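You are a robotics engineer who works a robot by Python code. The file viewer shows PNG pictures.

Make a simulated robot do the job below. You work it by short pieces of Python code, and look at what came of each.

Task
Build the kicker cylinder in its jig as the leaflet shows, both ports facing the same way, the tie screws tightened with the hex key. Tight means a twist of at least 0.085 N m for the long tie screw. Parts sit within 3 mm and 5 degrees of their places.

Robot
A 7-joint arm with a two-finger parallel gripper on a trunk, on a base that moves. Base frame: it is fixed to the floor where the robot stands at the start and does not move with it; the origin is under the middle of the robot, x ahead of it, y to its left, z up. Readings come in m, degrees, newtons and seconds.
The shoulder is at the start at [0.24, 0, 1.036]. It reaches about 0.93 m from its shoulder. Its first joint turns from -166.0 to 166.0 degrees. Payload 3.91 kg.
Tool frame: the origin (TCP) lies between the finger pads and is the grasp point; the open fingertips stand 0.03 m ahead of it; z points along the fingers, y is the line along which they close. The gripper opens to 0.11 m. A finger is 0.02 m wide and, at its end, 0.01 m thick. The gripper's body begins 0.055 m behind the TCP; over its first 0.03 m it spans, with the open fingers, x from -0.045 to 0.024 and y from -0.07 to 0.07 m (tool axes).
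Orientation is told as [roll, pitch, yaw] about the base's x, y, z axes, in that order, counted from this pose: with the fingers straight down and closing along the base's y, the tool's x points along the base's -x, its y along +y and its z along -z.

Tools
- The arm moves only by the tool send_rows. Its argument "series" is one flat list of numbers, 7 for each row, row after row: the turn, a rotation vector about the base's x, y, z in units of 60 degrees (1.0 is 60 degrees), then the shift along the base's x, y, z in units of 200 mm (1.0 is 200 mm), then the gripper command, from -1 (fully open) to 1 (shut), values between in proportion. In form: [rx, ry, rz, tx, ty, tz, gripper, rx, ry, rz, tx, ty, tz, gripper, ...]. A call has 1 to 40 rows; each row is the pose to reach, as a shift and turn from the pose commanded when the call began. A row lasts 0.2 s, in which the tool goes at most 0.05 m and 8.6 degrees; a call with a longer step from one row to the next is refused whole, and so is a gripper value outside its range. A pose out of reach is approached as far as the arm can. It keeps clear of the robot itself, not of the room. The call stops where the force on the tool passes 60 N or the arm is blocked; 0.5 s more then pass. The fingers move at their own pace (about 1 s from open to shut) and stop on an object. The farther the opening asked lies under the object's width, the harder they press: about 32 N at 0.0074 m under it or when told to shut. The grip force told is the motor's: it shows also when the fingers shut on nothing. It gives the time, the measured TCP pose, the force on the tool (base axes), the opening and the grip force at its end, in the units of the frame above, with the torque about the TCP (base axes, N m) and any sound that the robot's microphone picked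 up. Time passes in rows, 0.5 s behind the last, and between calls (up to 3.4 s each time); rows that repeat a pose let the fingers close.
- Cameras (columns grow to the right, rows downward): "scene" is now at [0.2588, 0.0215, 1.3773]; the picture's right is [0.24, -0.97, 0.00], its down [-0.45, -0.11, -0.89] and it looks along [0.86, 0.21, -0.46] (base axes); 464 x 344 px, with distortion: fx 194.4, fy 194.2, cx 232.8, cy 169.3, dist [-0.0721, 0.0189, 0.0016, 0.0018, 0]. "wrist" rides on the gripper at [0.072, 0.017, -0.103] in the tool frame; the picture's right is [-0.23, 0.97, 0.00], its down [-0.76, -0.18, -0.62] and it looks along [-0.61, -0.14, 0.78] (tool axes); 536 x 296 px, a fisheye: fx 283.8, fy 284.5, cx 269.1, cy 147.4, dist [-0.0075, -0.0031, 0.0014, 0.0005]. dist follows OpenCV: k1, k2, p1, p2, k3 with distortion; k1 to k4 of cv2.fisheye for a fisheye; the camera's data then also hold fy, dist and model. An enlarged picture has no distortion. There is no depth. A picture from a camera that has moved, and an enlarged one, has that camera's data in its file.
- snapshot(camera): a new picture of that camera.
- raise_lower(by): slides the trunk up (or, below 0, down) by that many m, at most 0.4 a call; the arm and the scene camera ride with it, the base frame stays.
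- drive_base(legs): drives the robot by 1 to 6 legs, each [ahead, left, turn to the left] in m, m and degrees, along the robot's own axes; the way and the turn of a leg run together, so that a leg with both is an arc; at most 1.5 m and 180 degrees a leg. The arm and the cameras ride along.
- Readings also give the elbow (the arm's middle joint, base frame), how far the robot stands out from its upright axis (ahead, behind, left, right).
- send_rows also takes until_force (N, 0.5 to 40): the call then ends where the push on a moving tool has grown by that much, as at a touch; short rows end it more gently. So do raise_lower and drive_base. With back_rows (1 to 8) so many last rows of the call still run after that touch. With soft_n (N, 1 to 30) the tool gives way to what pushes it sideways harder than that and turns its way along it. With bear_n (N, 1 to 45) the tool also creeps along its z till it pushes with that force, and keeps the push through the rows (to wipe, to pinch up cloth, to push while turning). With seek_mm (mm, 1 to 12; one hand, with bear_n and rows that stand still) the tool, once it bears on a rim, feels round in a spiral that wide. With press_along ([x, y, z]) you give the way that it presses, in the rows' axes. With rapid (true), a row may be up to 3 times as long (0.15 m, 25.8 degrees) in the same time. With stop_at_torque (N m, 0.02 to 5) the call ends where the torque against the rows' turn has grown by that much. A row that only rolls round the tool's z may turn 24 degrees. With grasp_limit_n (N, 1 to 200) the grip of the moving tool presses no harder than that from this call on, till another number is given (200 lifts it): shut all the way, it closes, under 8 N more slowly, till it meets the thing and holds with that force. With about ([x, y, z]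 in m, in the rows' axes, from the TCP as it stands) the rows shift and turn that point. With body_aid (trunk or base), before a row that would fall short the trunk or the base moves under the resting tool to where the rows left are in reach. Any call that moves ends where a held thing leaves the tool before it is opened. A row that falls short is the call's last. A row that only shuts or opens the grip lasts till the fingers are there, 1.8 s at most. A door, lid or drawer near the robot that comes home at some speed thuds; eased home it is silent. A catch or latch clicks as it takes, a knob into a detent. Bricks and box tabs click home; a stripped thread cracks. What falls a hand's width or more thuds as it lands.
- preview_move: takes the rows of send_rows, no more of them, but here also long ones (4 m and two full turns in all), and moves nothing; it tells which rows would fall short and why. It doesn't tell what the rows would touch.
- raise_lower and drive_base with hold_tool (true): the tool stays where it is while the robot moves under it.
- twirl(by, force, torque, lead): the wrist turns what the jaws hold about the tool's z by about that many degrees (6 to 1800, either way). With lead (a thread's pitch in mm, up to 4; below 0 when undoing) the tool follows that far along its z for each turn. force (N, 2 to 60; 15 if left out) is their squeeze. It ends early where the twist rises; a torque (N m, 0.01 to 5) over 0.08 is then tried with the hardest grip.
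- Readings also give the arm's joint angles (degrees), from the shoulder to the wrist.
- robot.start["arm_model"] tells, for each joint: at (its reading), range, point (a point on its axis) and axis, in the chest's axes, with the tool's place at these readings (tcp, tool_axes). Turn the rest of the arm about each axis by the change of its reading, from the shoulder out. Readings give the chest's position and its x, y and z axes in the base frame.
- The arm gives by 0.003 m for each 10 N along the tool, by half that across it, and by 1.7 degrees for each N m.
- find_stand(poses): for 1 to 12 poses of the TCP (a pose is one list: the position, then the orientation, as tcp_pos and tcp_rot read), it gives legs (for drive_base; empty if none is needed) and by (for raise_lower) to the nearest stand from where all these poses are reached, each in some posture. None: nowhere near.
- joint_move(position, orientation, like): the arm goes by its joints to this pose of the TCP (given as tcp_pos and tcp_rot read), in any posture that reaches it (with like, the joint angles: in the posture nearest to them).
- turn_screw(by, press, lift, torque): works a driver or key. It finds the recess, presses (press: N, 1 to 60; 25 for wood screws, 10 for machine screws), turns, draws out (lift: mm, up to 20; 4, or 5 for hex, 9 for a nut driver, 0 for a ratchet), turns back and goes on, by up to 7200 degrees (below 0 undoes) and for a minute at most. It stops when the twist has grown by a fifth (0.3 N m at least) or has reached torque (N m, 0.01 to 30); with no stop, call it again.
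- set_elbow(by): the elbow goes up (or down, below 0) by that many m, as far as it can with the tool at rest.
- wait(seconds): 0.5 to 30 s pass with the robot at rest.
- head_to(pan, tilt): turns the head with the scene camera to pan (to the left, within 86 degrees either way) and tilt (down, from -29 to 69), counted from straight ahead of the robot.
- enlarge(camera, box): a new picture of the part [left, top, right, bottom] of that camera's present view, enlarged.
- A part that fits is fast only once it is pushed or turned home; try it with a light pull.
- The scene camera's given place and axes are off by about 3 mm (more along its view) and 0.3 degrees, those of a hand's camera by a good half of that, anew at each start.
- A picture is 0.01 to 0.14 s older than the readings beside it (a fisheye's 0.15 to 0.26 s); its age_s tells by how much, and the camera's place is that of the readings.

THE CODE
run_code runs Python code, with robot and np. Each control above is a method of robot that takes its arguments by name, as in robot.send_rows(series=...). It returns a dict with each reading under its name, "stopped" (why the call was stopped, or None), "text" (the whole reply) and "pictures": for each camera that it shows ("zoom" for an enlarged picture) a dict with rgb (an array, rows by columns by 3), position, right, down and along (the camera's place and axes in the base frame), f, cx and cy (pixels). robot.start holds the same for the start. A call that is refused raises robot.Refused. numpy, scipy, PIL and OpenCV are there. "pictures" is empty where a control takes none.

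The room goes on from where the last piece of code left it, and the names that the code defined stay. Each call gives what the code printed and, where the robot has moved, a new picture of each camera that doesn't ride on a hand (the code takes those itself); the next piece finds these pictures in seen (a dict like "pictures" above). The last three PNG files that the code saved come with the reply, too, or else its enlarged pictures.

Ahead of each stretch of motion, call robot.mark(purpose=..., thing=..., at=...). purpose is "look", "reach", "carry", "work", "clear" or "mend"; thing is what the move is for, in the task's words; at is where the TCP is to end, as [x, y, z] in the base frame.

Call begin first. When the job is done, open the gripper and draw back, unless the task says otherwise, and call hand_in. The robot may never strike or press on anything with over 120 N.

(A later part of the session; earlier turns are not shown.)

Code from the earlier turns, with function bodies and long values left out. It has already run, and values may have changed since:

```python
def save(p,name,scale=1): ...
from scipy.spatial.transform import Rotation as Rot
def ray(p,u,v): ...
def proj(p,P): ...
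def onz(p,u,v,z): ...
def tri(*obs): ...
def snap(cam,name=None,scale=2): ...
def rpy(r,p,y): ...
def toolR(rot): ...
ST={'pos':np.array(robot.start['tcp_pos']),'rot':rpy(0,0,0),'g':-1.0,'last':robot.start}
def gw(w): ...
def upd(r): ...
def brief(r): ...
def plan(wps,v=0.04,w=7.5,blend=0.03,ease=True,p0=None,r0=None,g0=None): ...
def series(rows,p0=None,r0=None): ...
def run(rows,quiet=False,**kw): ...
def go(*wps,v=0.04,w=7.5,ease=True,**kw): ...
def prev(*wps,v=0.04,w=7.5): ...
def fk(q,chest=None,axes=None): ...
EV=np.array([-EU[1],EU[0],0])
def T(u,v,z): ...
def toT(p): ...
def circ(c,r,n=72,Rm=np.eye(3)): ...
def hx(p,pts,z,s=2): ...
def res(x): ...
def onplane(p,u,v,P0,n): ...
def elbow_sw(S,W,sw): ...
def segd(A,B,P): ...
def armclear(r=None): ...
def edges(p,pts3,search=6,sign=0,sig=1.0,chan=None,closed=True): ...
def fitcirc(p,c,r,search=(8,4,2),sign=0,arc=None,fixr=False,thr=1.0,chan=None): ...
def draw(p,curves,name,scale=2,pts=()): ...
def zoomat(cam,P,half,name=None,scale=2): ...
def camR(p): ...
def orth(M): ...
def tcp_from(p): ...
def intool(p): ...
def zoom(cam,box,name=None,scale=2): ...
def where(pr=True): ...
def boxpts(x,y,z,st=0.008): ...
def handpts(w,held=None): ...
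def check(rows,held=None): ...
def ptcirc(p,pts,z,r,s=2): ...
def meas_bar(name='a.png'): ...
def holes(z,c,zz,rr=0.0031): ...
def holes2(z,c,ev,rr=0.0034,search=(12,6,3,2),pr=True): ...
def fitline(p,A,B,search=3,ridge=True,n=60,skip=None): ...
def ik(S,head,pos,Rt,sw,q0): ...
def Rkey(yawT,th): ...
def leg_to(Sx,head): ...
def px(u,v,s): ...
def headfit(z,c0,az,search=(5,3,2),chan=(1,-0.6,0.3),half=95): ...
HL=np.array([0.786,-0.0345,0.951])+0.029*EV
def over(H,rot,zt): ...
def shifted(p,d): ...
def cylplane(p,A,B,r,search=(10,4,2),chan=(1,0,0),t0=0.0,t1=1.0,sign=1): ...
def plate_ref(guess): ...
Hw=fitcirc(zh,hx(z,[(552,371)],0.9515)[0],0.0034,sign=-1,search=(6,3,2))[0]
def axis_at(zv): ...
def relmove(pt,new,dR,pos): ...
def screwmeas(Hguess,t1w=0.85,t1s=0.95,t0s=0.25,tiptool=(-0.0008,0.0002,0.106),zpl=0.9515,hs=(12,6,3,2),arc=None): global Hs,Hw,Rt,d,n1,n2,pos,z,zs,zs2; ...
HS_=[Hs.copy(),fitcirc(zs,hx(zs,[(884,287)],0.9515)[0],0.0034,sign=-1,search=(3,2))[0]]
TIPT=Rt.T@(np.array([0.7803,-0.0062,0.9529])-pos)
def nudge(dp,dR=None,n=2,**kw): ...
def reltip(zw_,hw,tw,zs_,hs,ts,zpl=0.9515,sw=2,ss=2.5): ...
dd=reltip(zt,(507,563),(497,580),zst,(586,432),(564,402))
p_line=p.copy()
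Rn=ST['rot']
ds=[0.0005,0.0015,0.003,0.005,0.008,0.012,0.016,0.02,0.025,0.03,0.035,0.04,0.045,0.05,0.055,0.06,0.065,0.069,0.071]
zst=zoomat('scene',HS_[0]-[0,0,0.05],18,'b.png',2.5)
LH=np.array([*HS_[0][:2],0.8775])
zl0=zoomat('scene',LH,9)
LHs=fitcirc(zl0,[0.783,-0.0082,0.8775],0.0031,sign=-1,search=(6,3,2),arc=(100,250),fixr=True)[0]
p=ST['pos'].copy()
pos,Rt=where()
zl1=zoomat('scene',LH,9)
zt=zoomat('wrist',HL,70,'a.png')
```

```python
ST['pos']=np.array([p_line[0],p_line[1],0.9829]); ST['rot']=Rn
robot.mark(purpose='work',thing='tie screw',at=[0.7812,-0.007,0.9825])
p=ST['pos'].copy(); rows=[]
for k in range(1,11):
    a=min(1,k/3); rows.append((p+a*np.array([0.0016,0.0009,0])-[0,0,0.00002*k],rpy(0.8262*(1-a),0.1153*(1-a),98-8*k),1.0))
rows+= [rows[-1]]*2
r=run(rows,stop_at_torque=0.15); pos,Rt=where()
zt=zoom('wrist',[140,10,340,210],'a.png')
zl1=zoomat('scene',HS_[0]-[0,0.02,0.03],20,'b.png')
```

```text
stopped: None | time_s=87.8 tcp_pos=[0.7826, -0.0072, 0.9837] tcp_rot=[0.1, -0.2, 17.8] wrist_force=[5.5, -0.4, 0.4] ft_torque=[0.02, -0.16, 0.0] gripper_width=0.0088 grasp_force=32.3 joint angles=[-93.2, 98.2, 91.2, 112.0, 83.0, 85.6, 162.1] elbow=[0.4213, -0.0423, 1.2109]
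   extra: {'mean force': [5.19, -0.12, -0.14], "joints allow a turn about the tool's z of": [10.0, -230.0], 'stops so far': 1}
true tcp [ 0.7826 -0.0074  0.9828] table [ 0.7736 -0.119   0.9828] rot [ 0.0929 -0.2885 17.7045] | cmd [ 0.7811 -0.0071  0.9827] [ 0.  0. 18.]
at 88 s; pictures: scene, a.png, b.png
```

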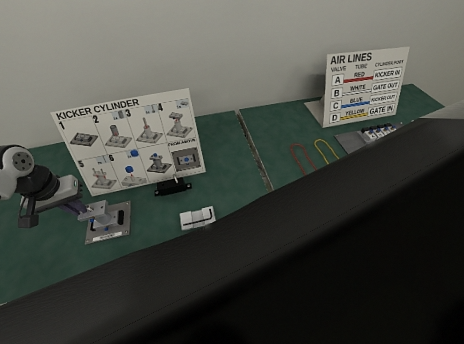

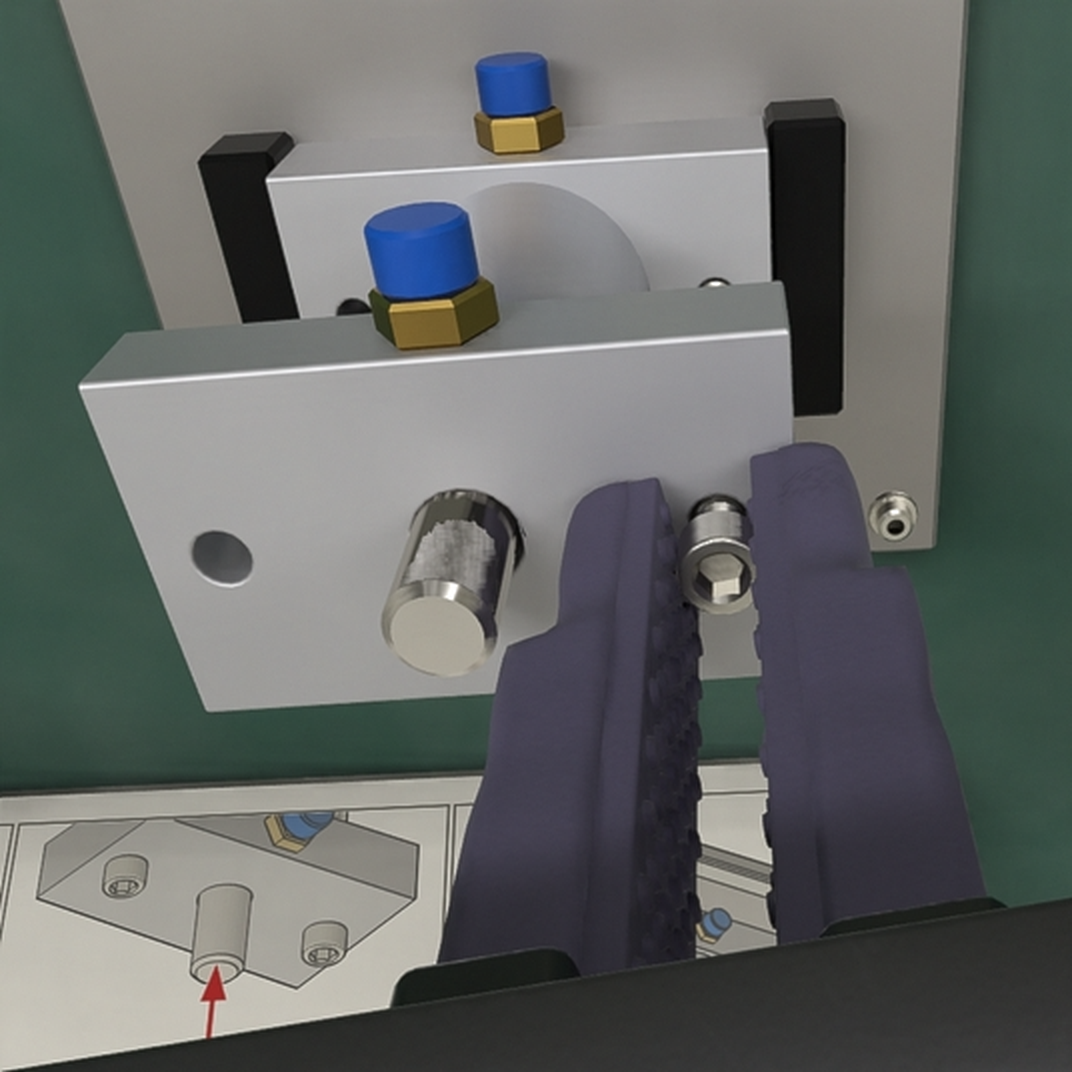

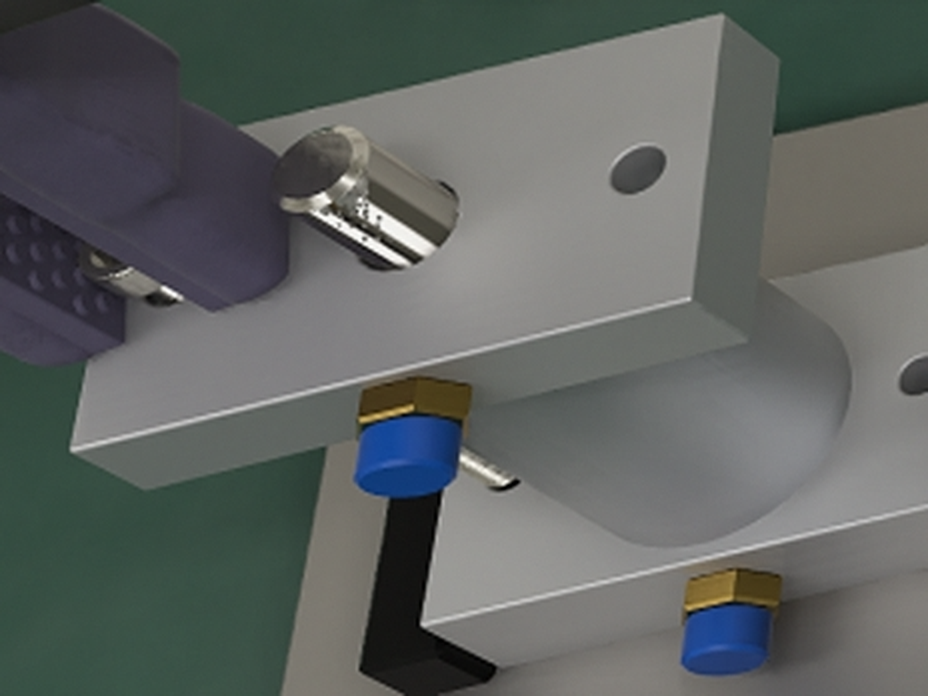

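```python
z=zt
def platepose(z,top,bot):
    out={}
    for nm,pts,zz in (('top',top,0.9516),('bottom',bot,0.8776)):
        a,b=hx(z,pts,zz); k=0.0754/np.linalg.norm(a-b); a=z['position']+k*(a-z['position']); b=z['position']+k*(b-z['position'])
        c,d=fitline(z,a,b); yw=np.degrees(np.arctan2(-d[0],d[1])); cen=(a+b)/2+0.0217*np.array([d[1],-d[0],0]); print(nm,'centre',cen,'yaw %.2f'%yw,'left hole',cen+0.029*d,'right hole',cen-0.029*d); out[nm]=(cen,d)
    return out
platepose(z,[(80,387),(790,333)],[(267,180),(769,151)])
z2_=zoom('wrist',[235,70,305,140],'a.png')
print('head',pos+Rt@hx(intool(z),[(717,577)],0.021)[0],hx(intool(z),[(717,577)],0.021)[0])
print('right hole',fitcirc(z,hx(z,[(222,558)],0.9516)[0],0.0035,sign=-1,search=(3,2)))
print('rod',fitcirc(z,hx(z,[(437,634)],0.9725)[0],0.0048,sign=0,search=(3,2)))
print('finger pts',hx(intool(z),[(660,479),(620,482),(590,490)],0.029), [onplane(intool(z),u/2,v/2,np.array([0.006,0,0]),np.array([1.,0,0])) for u,v in [(558,620),(508,648),(563,560)]])
```

```text
top centre [ 0.7862 -0.0343  0.953 ] yaw 9.10 left hole [ 0.7816 -0.0057  0.953 ] right hole [ 0.7908 -0.063   0.953 ]
bottom centre [ 0.7865 -0.0342  0.8784] yaw 7.75 left hole [ 0.7825 -0.0054  0.8784] right hole [ 0.7904 -0.0629  0.8784]
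head [ 0.7833 -0.0061  0.9618] [-0.0009  0.001   0.021 ]
right hole (array([ 0.7913, -0.0636,  0.9516]), 0.0034952454076533274, 8.883419420371592e-06, 72)
rod (array([ 0.7861, -0.035 ,  0.9725]), 0.004811342234760369, 8.393022201391535e-06, 68)
finger pts [[ 0.0081 -0.0033  0.029 ]
 [ 0.0087 -0.0077  0.029 ]
 [ 0.0085 -0.0113  0.029 ]] [array([ 0.006 , -0.0136,  0.007 ]), array([ 0.006 , -0.0185,  0.0036]), array([ 0.006 , -0.0142,  0.019 ])]
at 88 s; pictures: a.png
```

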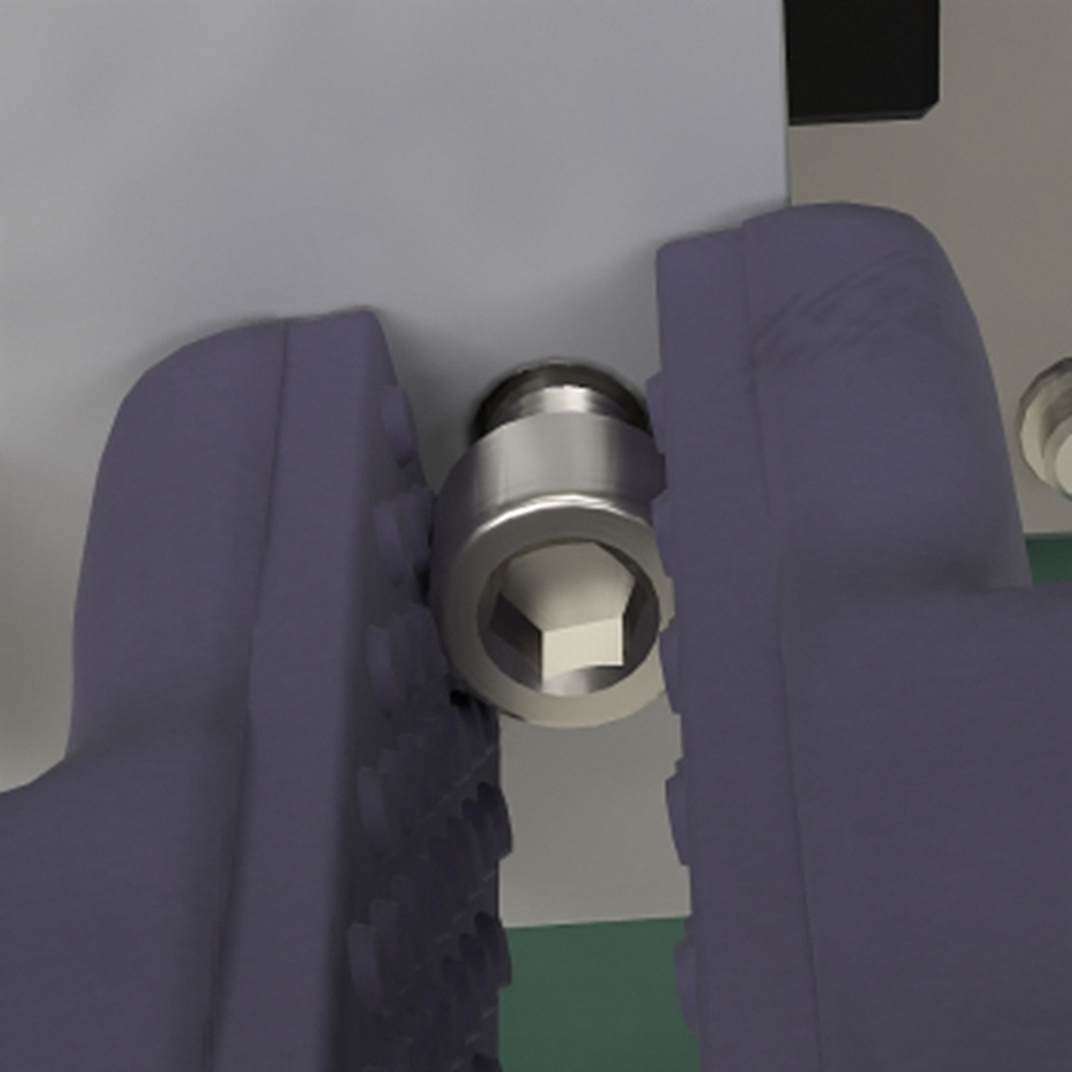

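```python
p=ST['pos']+[0.0014,0,0.0009]
r=run([(p,ST['rot'],1.0)]*3); pos,Rt=where()
z2_=zoom('wrist',[235,70,305,140],'a.png')
```

```text
stopped: None | time_s=88.5 tcp_pos=[0.7827, -0.0071, 0.9837] tcp_rot=[0.1, 0.1, 17.8] wrist_force=[-0.2, -2.3, -1.2] ft_torque=[-0.02, -0.04, -0.06] gripper_width=0.0088 grasp_force=31.7 joint angles=[-92.9, 98.2, 91.3, 111.7, 82.8, 85.8, 162.1] elbow=[0.423, -0.042, 1.211]
   extra: {'mean force': [0.48, -2.89, -1.77], "joints allow a turn about the tool's z of": [10.0, -220.0], 'stops so far': 1}
true tcp [ 0.7834 -0.0058  0.9841] table [ 0.7746 -0.1175  0.9841] rot [ 0.136   0.0921 17.9172] | cmd [ 0.7825 -0.0071  0.9836] [ 0.  0. 18.]
at 89 s; pictures: scene, a.png
```

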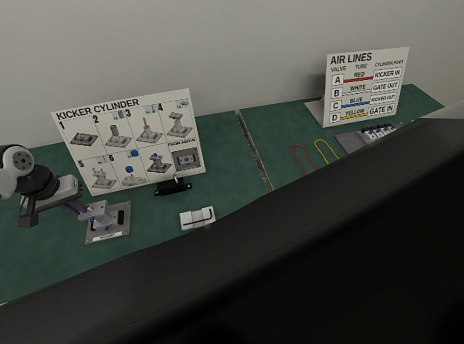

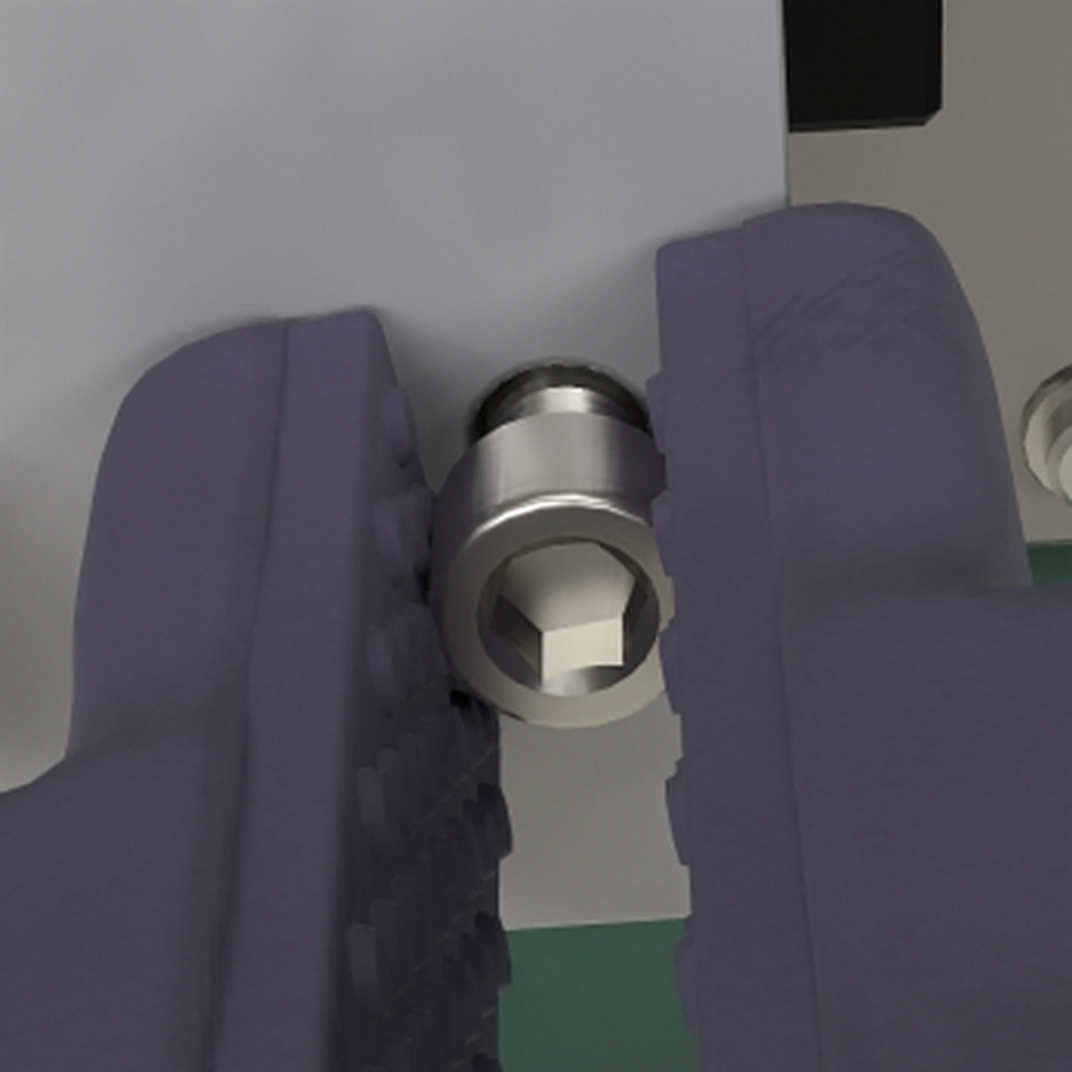

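```python
zs_before=zoomat('scene',HS_[0],10)
r=robot.twirl(by=540,force=6,lead=0.2); print(r['text']); ST['last']=r; pos,Rt=where()
z2_=zoom('wrist',[225,60,315,150],'a.png'); zt=zoom('wrist',[140,10,400,270],'b.png'); zst=zoomat('scene',HS_[0],12,'c.png')
```

```text
time_s: 121.3
tcp_pos: [0.7807, -0.0073, 0.983]
tcp_rot: [-0.2, 0.2, -150.6]
wrist_force: [0.4, -0.7, 0.4]
mean force: [-0.16, 0.42, -0.03]
ft_torque: [-0.04, 0.0, 0.03]
gripper_width: 0.0169
grasp_force: 0.1
joint angles: [-93.4, 96.4, 89.9, 112.3, 84.4, 87.5, -29.9]
elbow: [0.422, -0.0409, 1.1969]
trunk travel left (down, up): [-0.674, 0.008]
robot x, y, heading: [0.2885, -0.4613, 18.3]
stands out: [0.708, 0.34, 0.423, 0.34]
chest position: [0.4246, -0.4181, 1.1597]
chest axes: [[0.9495, 0.3138, 0.0], [-0.3138, 0.9495, 0.0], [0.0, 0.0, 1.0]]
head pan, tilt: [-25.0, 55.0]
stops so far: 1
fingers rolled: 540.0
strokes: 5
true tcp [ 0.7811 -0.0066  0.9829] table [ 0.7722 -0.118   0.9829] rot [  -0.1951    0.2307 -150.6075] | cmd [ 0.7825 -0.0071  0.9836] [ 0.  0. 18.]
at 121 s; pictures: scene, a.png, b.png, c.png
```

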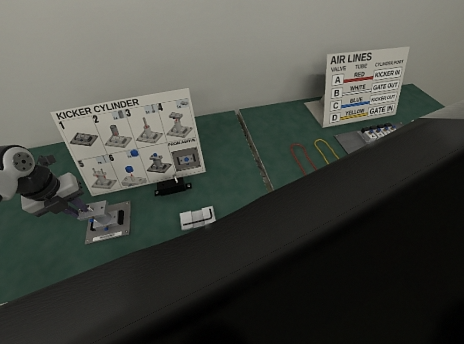

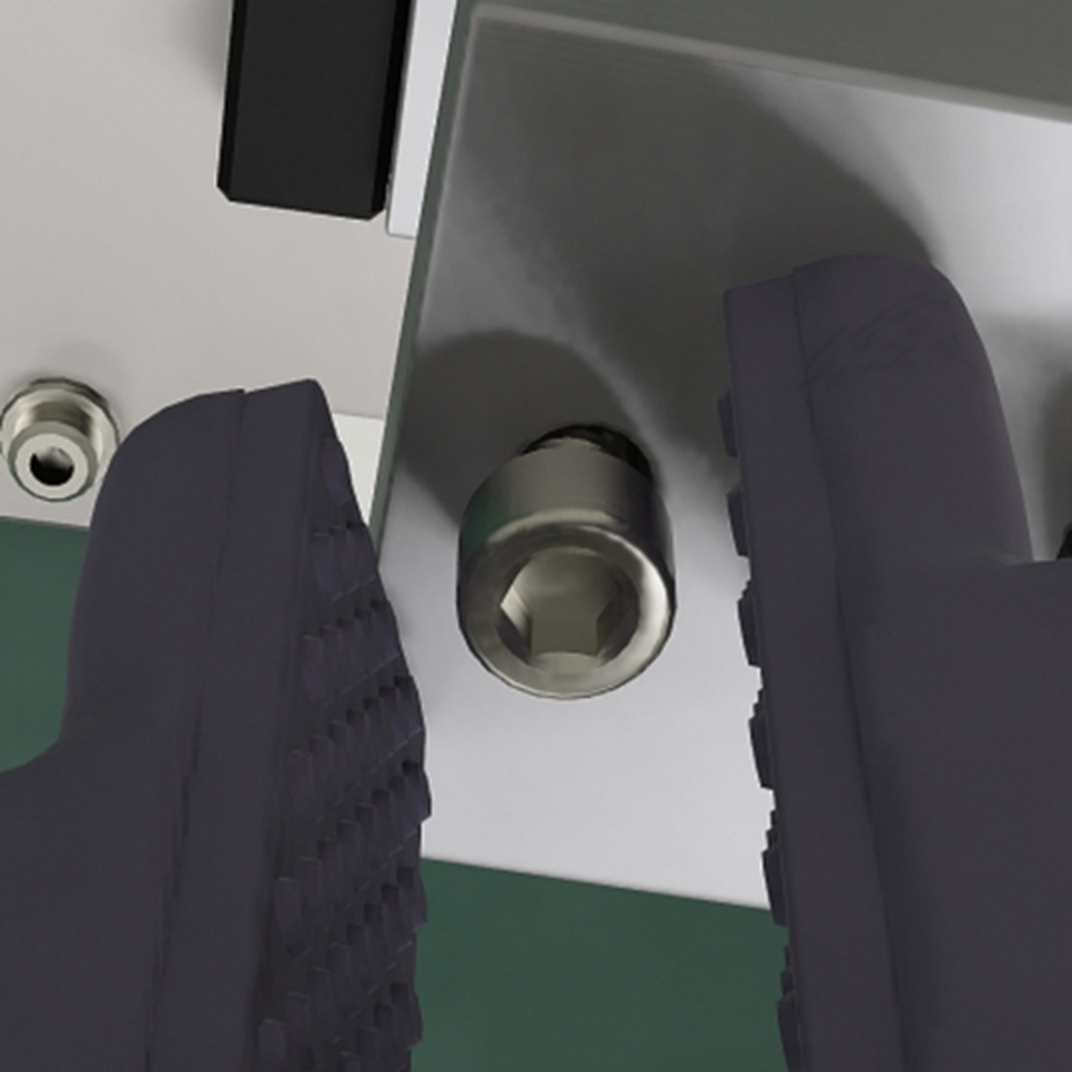

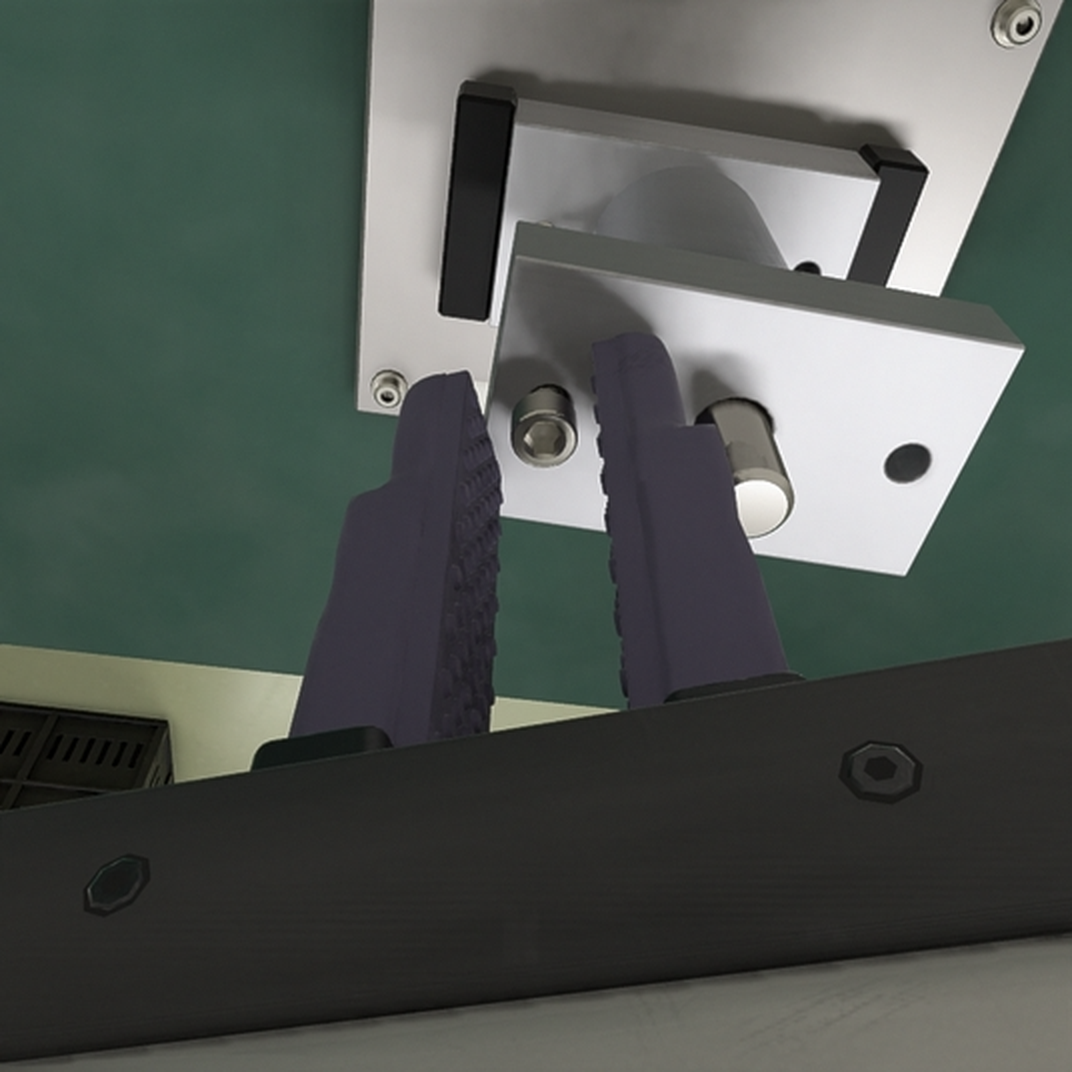

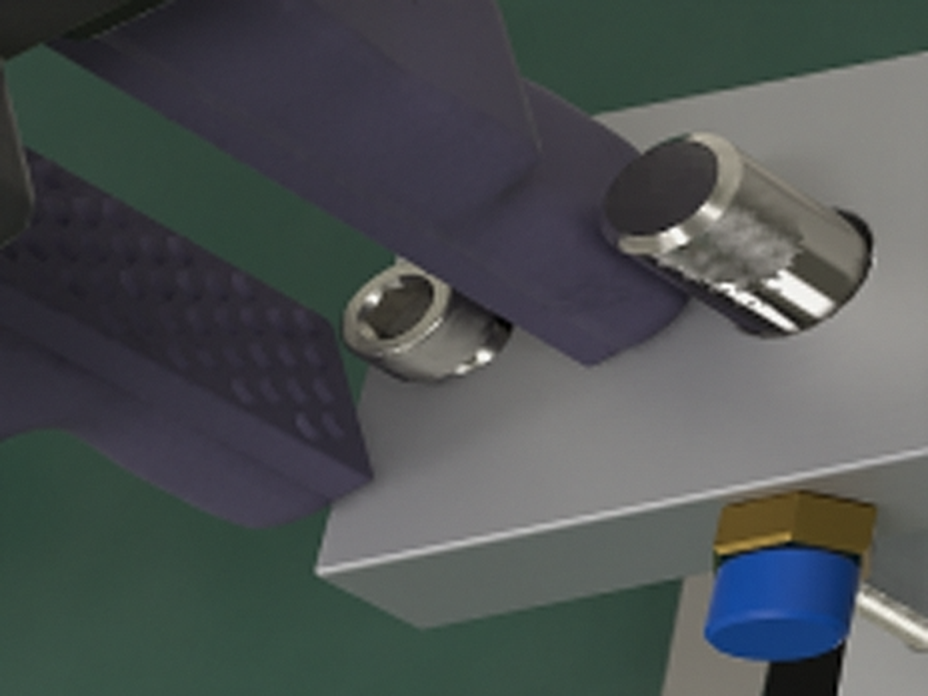

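```python
def zon(p,u,v,xy):
    o,d=ray(p,u,v); t=((np.array(xy[:2])-o[:2])@d[:2])/(d[:2]@d[:2]); X=o+t*d; return X[2],np.linalg.norm(X[:2]-xy[:2])
def scene_plate(name=None):
    z=zoomat('scene',HS_[0]-0.029*EV-[0,0,0.01],18,name); return z
zsp=scene_plate('a.png')
print('scene head z',zon(zst,*px(396,309,2),HS_[0]))
# wrist: scale from the plate's length
a,b=hx(zt,[(517,256),(1025,347)],0.9516); k=0.0754/np.linalg.norm(a-b); a=zt['position']+k*(a-zt['position']); b=zt['position']+k*(b-zt['position']); print('plate z',a[2],'yaw',np.degrees(np.arctan2(-(a-b)[0],(a-b)[1])))
a2,b2=hx(zt,[(516,123),(880,180)],a[2]-0.074); d2=(a2-b2)/np.linalg.norm(a2-b2); print(np.linalg.norm(a2-b2),'yaw',np.degrees(np.arctan2(-d2[0],d2[1])))
axl=(a2+b2)/2-0.0217*np.array([d2[1],-d2[0],0])+0.029*d2; print(axl)
zz,e=zon(z2_,*px(567,612,2),axl); print('wrist head above plate',zz-a[2],e, 'head in tool',Rt.T@(np.r_[axl[:2],zz]-pos),'plate in tool z',pos[2]-a[2])
save(zs_before,'b.png',2)
```

```text
scene head z (np.float64(0.9611273172074417), np.float64(0.00021712013615421066))
plate z 0.952485349329317 yaw 5.999935237086895
0.07500260412988372 yaw 7.9409091162429135
[ 0.781  -0.0084  0.8785]
wrist head above plate 0.009667824728394114 0.00018762216465355557 head in tool [-0.0011  0.0015  0.0207] plate in tool z 0.030385167170658867
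at 121 s; pictures: a.png, b.png
```

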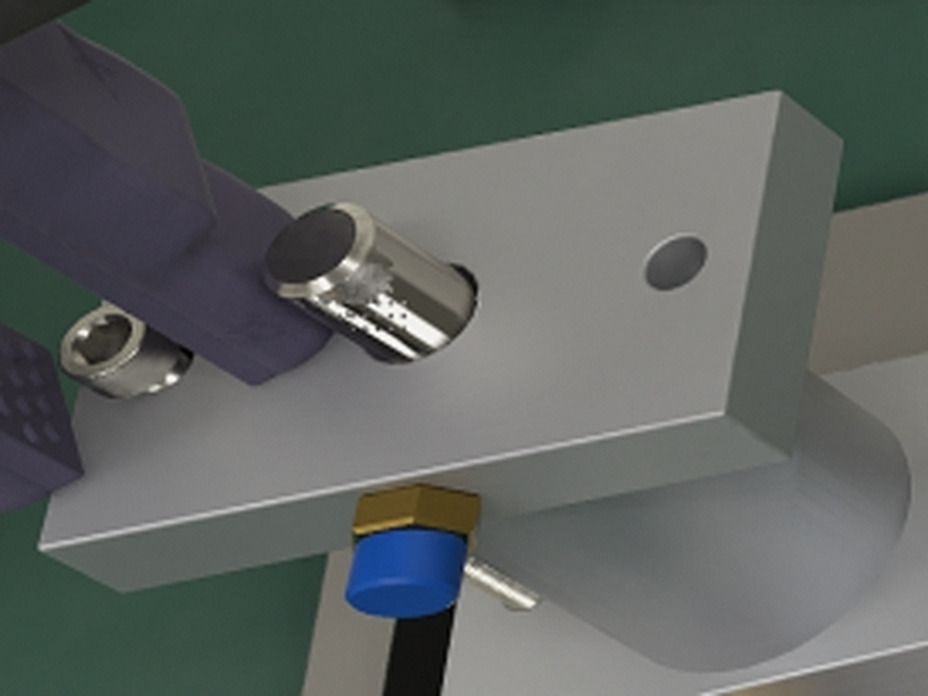

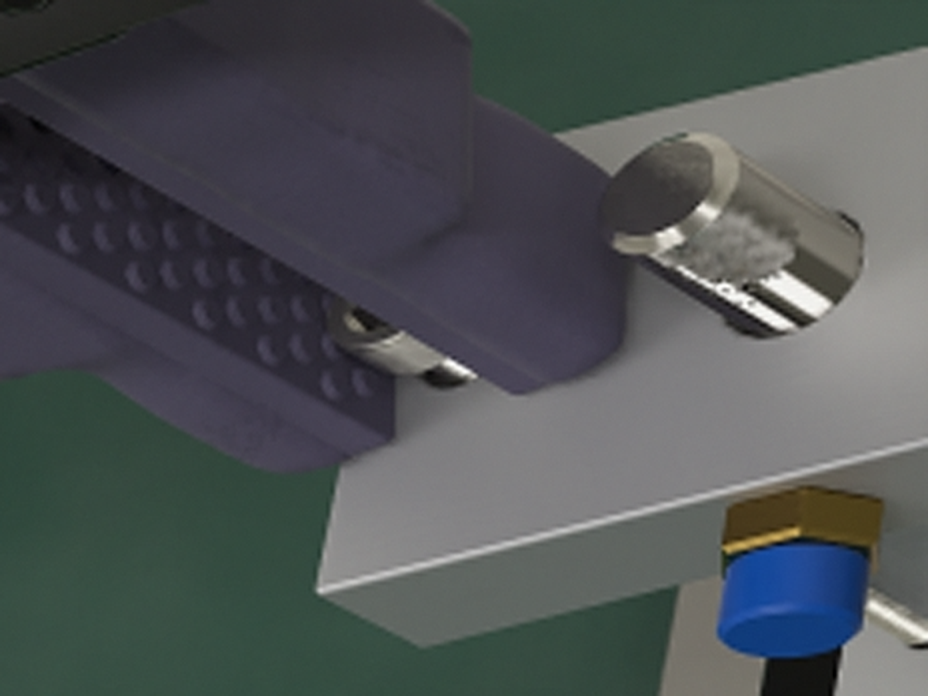

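```python
upd(r); ST['g']=gw(0.017)
nudge([0,0,0.0015],n=1,quiet=True)
r=robot.twirl(by=1080,force=9,lead=0.2); upd(r); brief(r); pos,Rt=where()
z2_=zoom('wrist',[225,60,315,150],'a.png'); zt=zoom('wrist',[140,10,400,270],'b.png'); zsp=scene_plate('c.png')
```

```text
stopped: None | time_s=183.0 tcp_pos=[0.7843, 0.0026, 0.9868] tcp_rot=[1.3, -3.1, 10.0] wrist_force=[-1.7, 20.2, 1.3] ft_torque=[0.43, 0.02, -0.15] gripper_width=0.0538 grasp_force=0.1 joint angles=[-93.9, 91.1, 86.3, 112.2, 89.4, 90.2, 169.9] elbow=[0.4161, -0.0413, 1.1708]
   extra: {'mean force': [-0.88, 8.69, 0.49], 'stops so far': 1, 'fingers rolled': 901.0, 'strokes': 9}
true tcp [0.7844 0.0031 0.9865] table [ 0.7768 -0.1088  0.9865] rot [ 1.2659 -3.0303 10.1806] | cmd [0.7843 0.0026 0.9868] [ 1.3 -3.1 10. ]
at 183 s; pictures: scene, a.png, b.png, c.png
```

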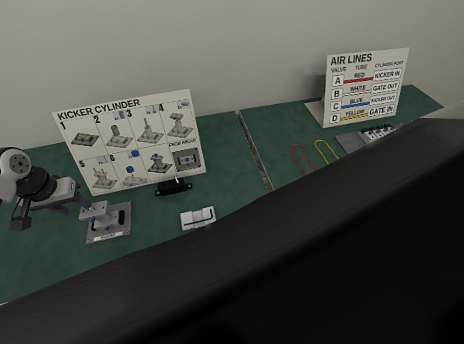

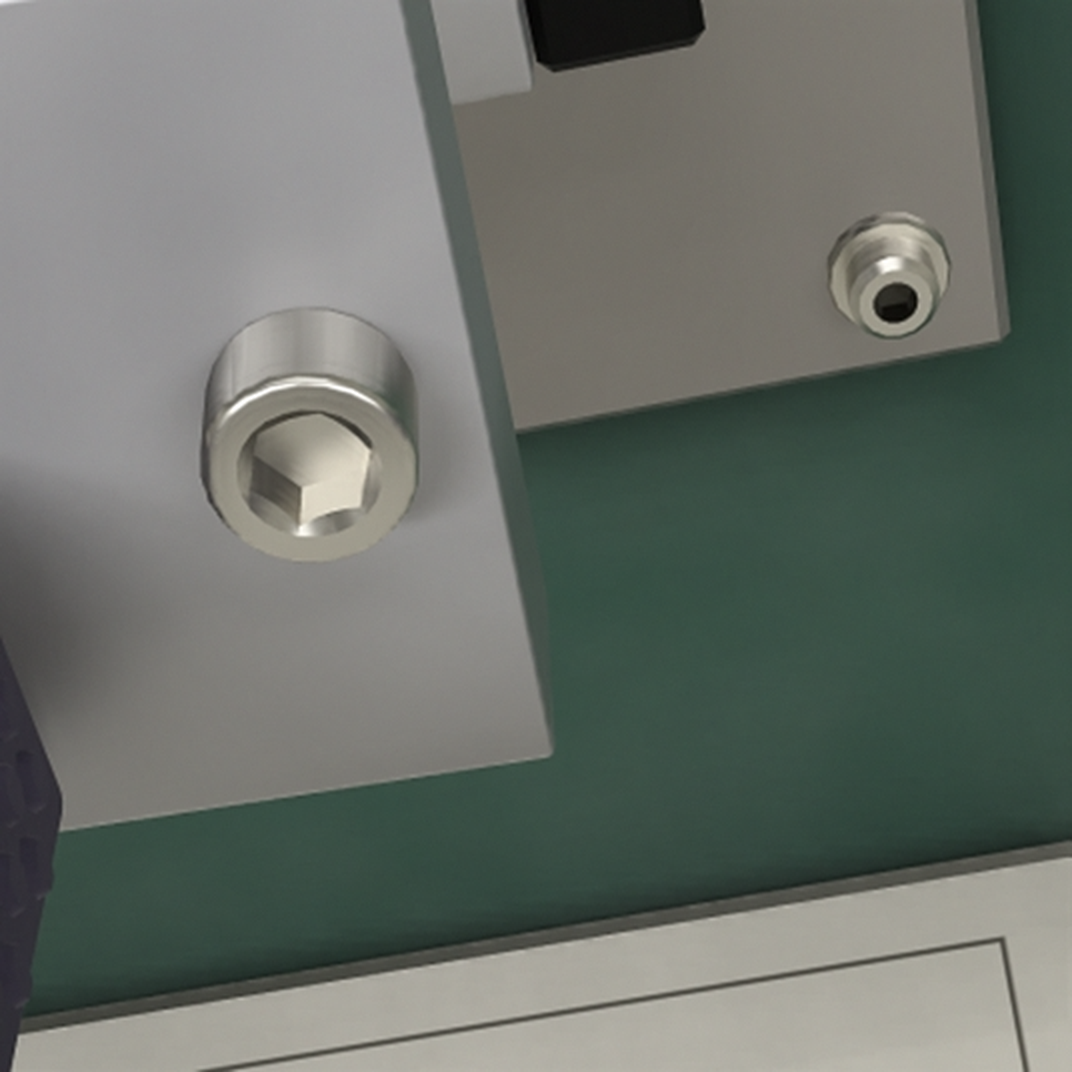

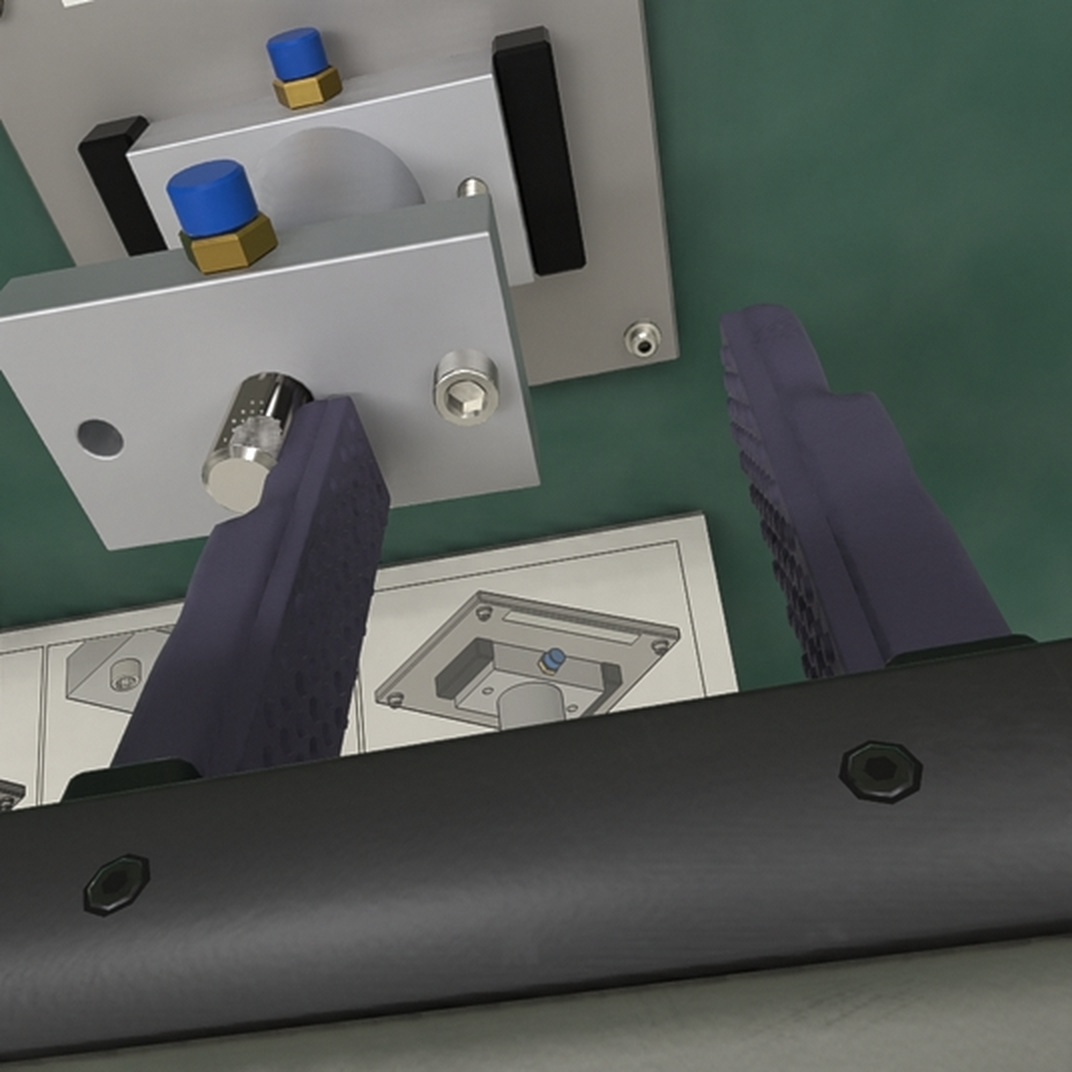

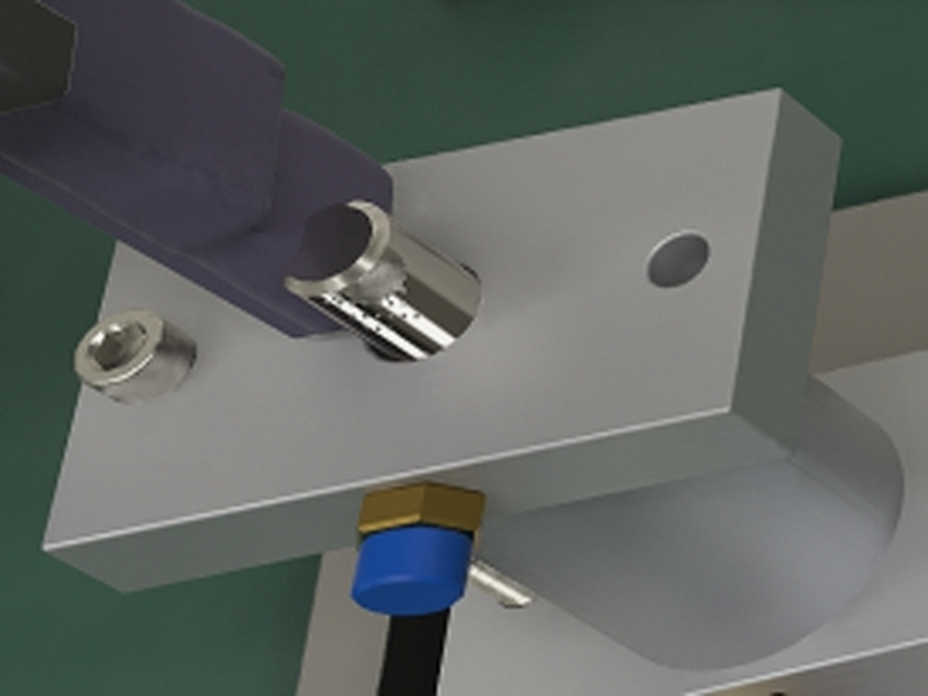

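```python
print(r['text'])
robot.mark(purpose='mend',thing='tie screw',at=list(ST['pos']))
r=run([(ST['pos'],ST['rot'],gw(0.034))]*3); print(r['text']); pos,Rt=where()
zt=zoom('wrist',[110,10,390,290],'b.png'); zsp=scene_plate('c.png')
```

```text
time_s: 183.0
tcp_pos: [0.7843, 0.0026, 0.9868]
tcp_rot: [1.3, -3.1, 10.0]
wrist_force: [-1.7, 20.2, 1.3]
mean force: [-0.88, 8.69, 0.49]
ft_torque: [0.43, 0.02, -0.15]
gripper_width: 0.0538
grasp_force: 0.1
joint angles: [-93.9, 91.1, 86.3, 112.2, 89.4, 90.2, 169.9]
elbow: [0.4161, -0.0413, 1.1708]
trunk travel left (down, up): [-0.674, 0.008]
robot x, y, heading: [0.2884, -0.461, 18.3]
stands out: [0.658, 0.34, 0.423, 0.34]
chest position: [0.4242, -0.4163, 1.1609]
chest axes: [[0.9493, 0.3145, -0.0002], [-0.3145, 0.9493, -0.0015], [-0.0003, 0.0015, 1.0]]
head pan, tilt: [-25.0, 55.0]
stops so far: 1
fingers rolled: 901.0
strokes: 9
stopped: None | time_s=184.2 tcp_pos=[0.7877, -0.0052, 0.9854] tcp_rot=[0.7, -2.8, 9.7] wrist_force=[-0.2, 2.8, 0.0] ft_torque=[0.06, 0.0, 0.0] gripper_width=0.0333 grasp_force=0.1 joint angles=[-93.7, 91.1, 86.4, 112.7, 88.8, 90.3, 169.7] elbow=[0.4191, -0.0379, 1.1657]
   extra: {'mean force': [-1.09, 9.85, 0.92], "joints allow a turn about the tool's z of": [0.0, -340.0], 'stops so far': 1}
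time_s: 184.2
tcp_pos: [0.7877, -0.0052, 0.9854]
tcp_rot: [0.7, -2.8, 9.7]
wrist_force: [-0.2, 2.8, 0.0]
mean force: [-1.09, 9.85, 0.92]
ft_torque: [0.06, 0.0, 0.0]
gripper_width: 0.0333
grasp_force: 0.1
joint angles: [-93.7, 91.1, 86.4, 112.7, 88.8, 90.3, 169.7]
elbow: [0.4191, -0.0379, 1.1657]
joints allow a turn about the tool's z of: [0.0, -340.0]
trunk travel left (down, up): [-0.674, 0.008]
robot x, y, heading: [0.2885, -0.4613, 18.3]
stands out: [0.657, 0.34, 0.422, 0.34]
chest position: [0.4248, -0.4175, 1.1605]
chest axes: [[0.9495, 0.3138, 0.0], [-0.3138, 0.9495, -0.0003], [-0.0001, 0.0003, 1.0]]
head pan, tilt: [-25.0, 55.0]
stops so far: 1
true tcp [ 0.7876 -0.005   0.9852] table [ 0.7788 -0.1173  0.9852] rot [ 0.6962 -2.7745  9.5405] | cmd [ 0.7877 -0.0052  0.9854] [ 0.7 -2.8  9.7]
at 184 s; pictures: scene, b.png, c.png
```

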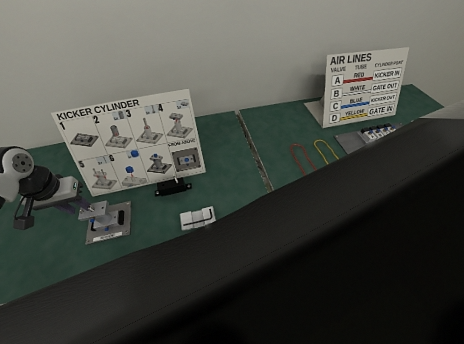

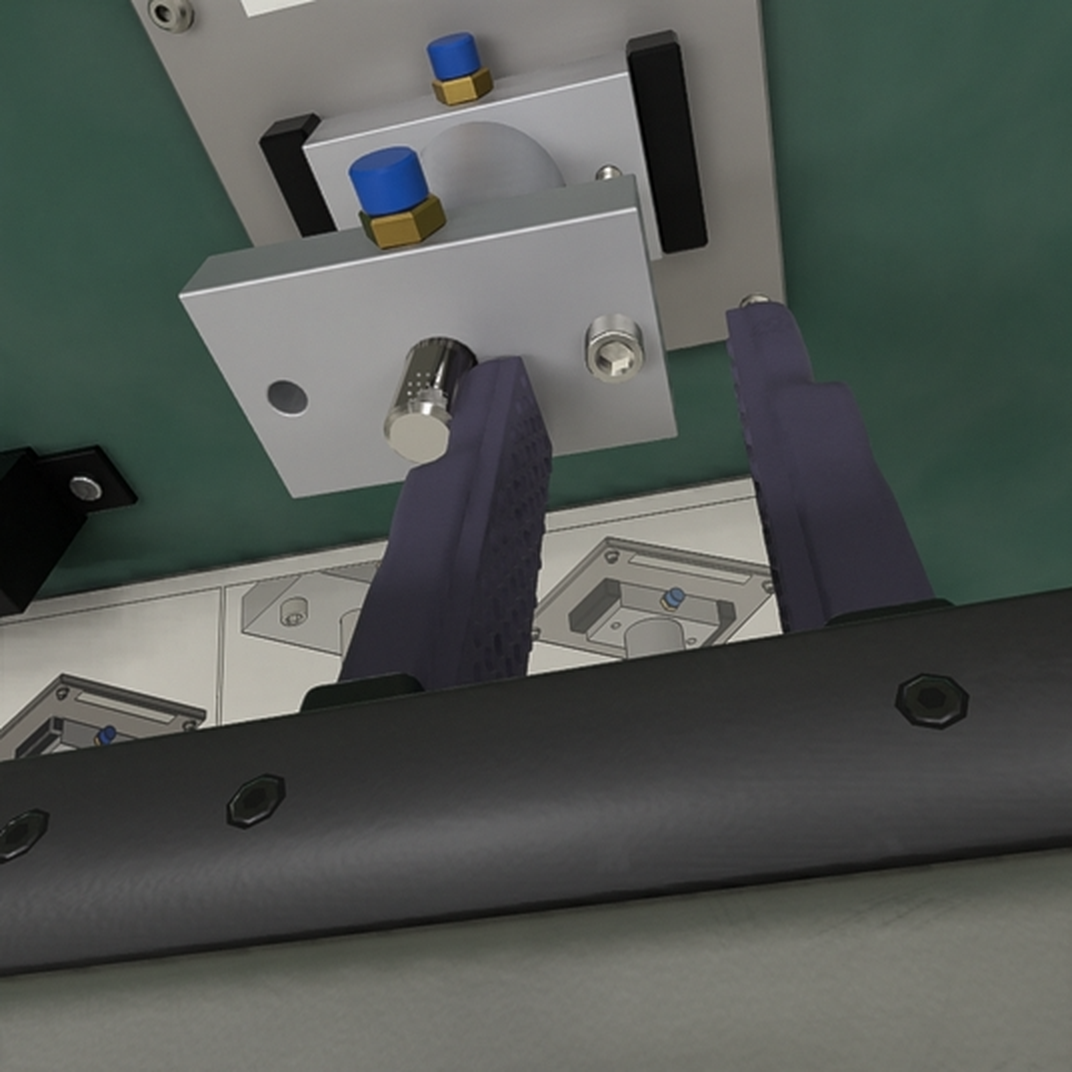

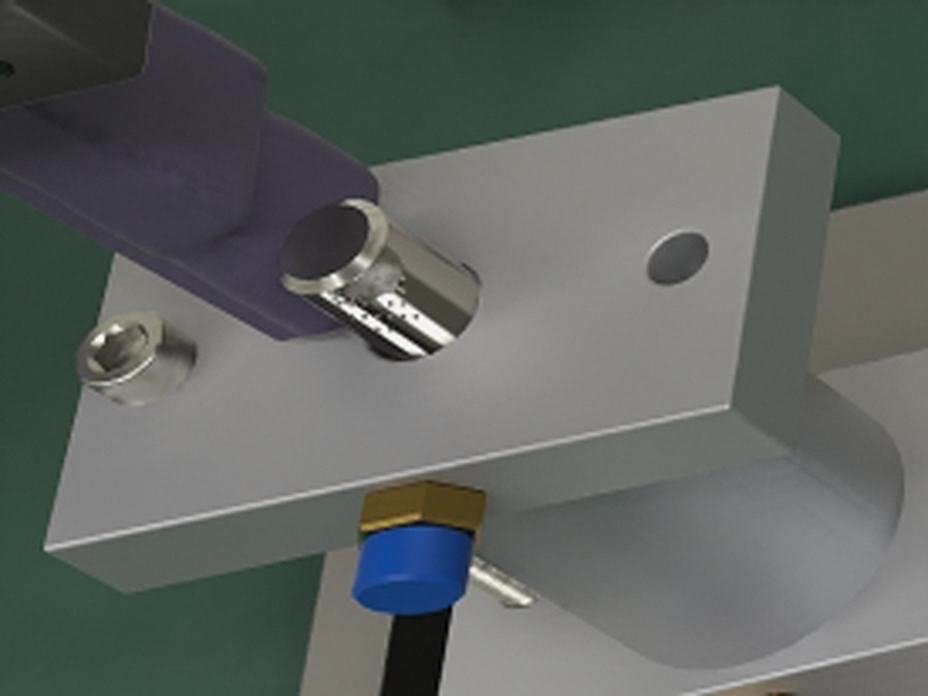

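```python
o=platepose(zt,[(180,296),(638,208)],[(303,147),(627,72)])
axl=o['bottom'][0]+0.029*o['bottom'][1]
zh=zoomat('wrist',np.r_[axl[:2],0.958],22,'a.png')
print('scene head z',zon(zsp,*px(120,349,2),HS_[0]))
zz,e=zon(zt,*px(615,356,2),axl); print('wrist head above plate',zz-o['top'][0][2],e)
print('head in tool',Rt.T@(np.r_[axl[:2],zz]-pos))
zst=zoomat('scene',HS_[0],12,'c.png')
```

```text
top centre [ 0.7869 -0.035   0.9528] yaw 6.91 left hole [ 0.7834 -0.0063  0.9528] right hole [ 0.7904 -0.0638  0.9528]
bottom centre [ 0.787  -0.0343  0.8773] yaw 7.96 left hole [ 0.783  -0.0056  0.8773] right hole [ 0.791  -0.0631  0.8773]
scene head z (np.float64(0.9584525125389666), np.float64(0.00025049563321154607))
wrist head above plate 0.005588603508808854 0.0002581693777476593
head in tool [ 0.0059 -0.0002  0.0266]
at 184 s; pictures: a.png, c.png
```

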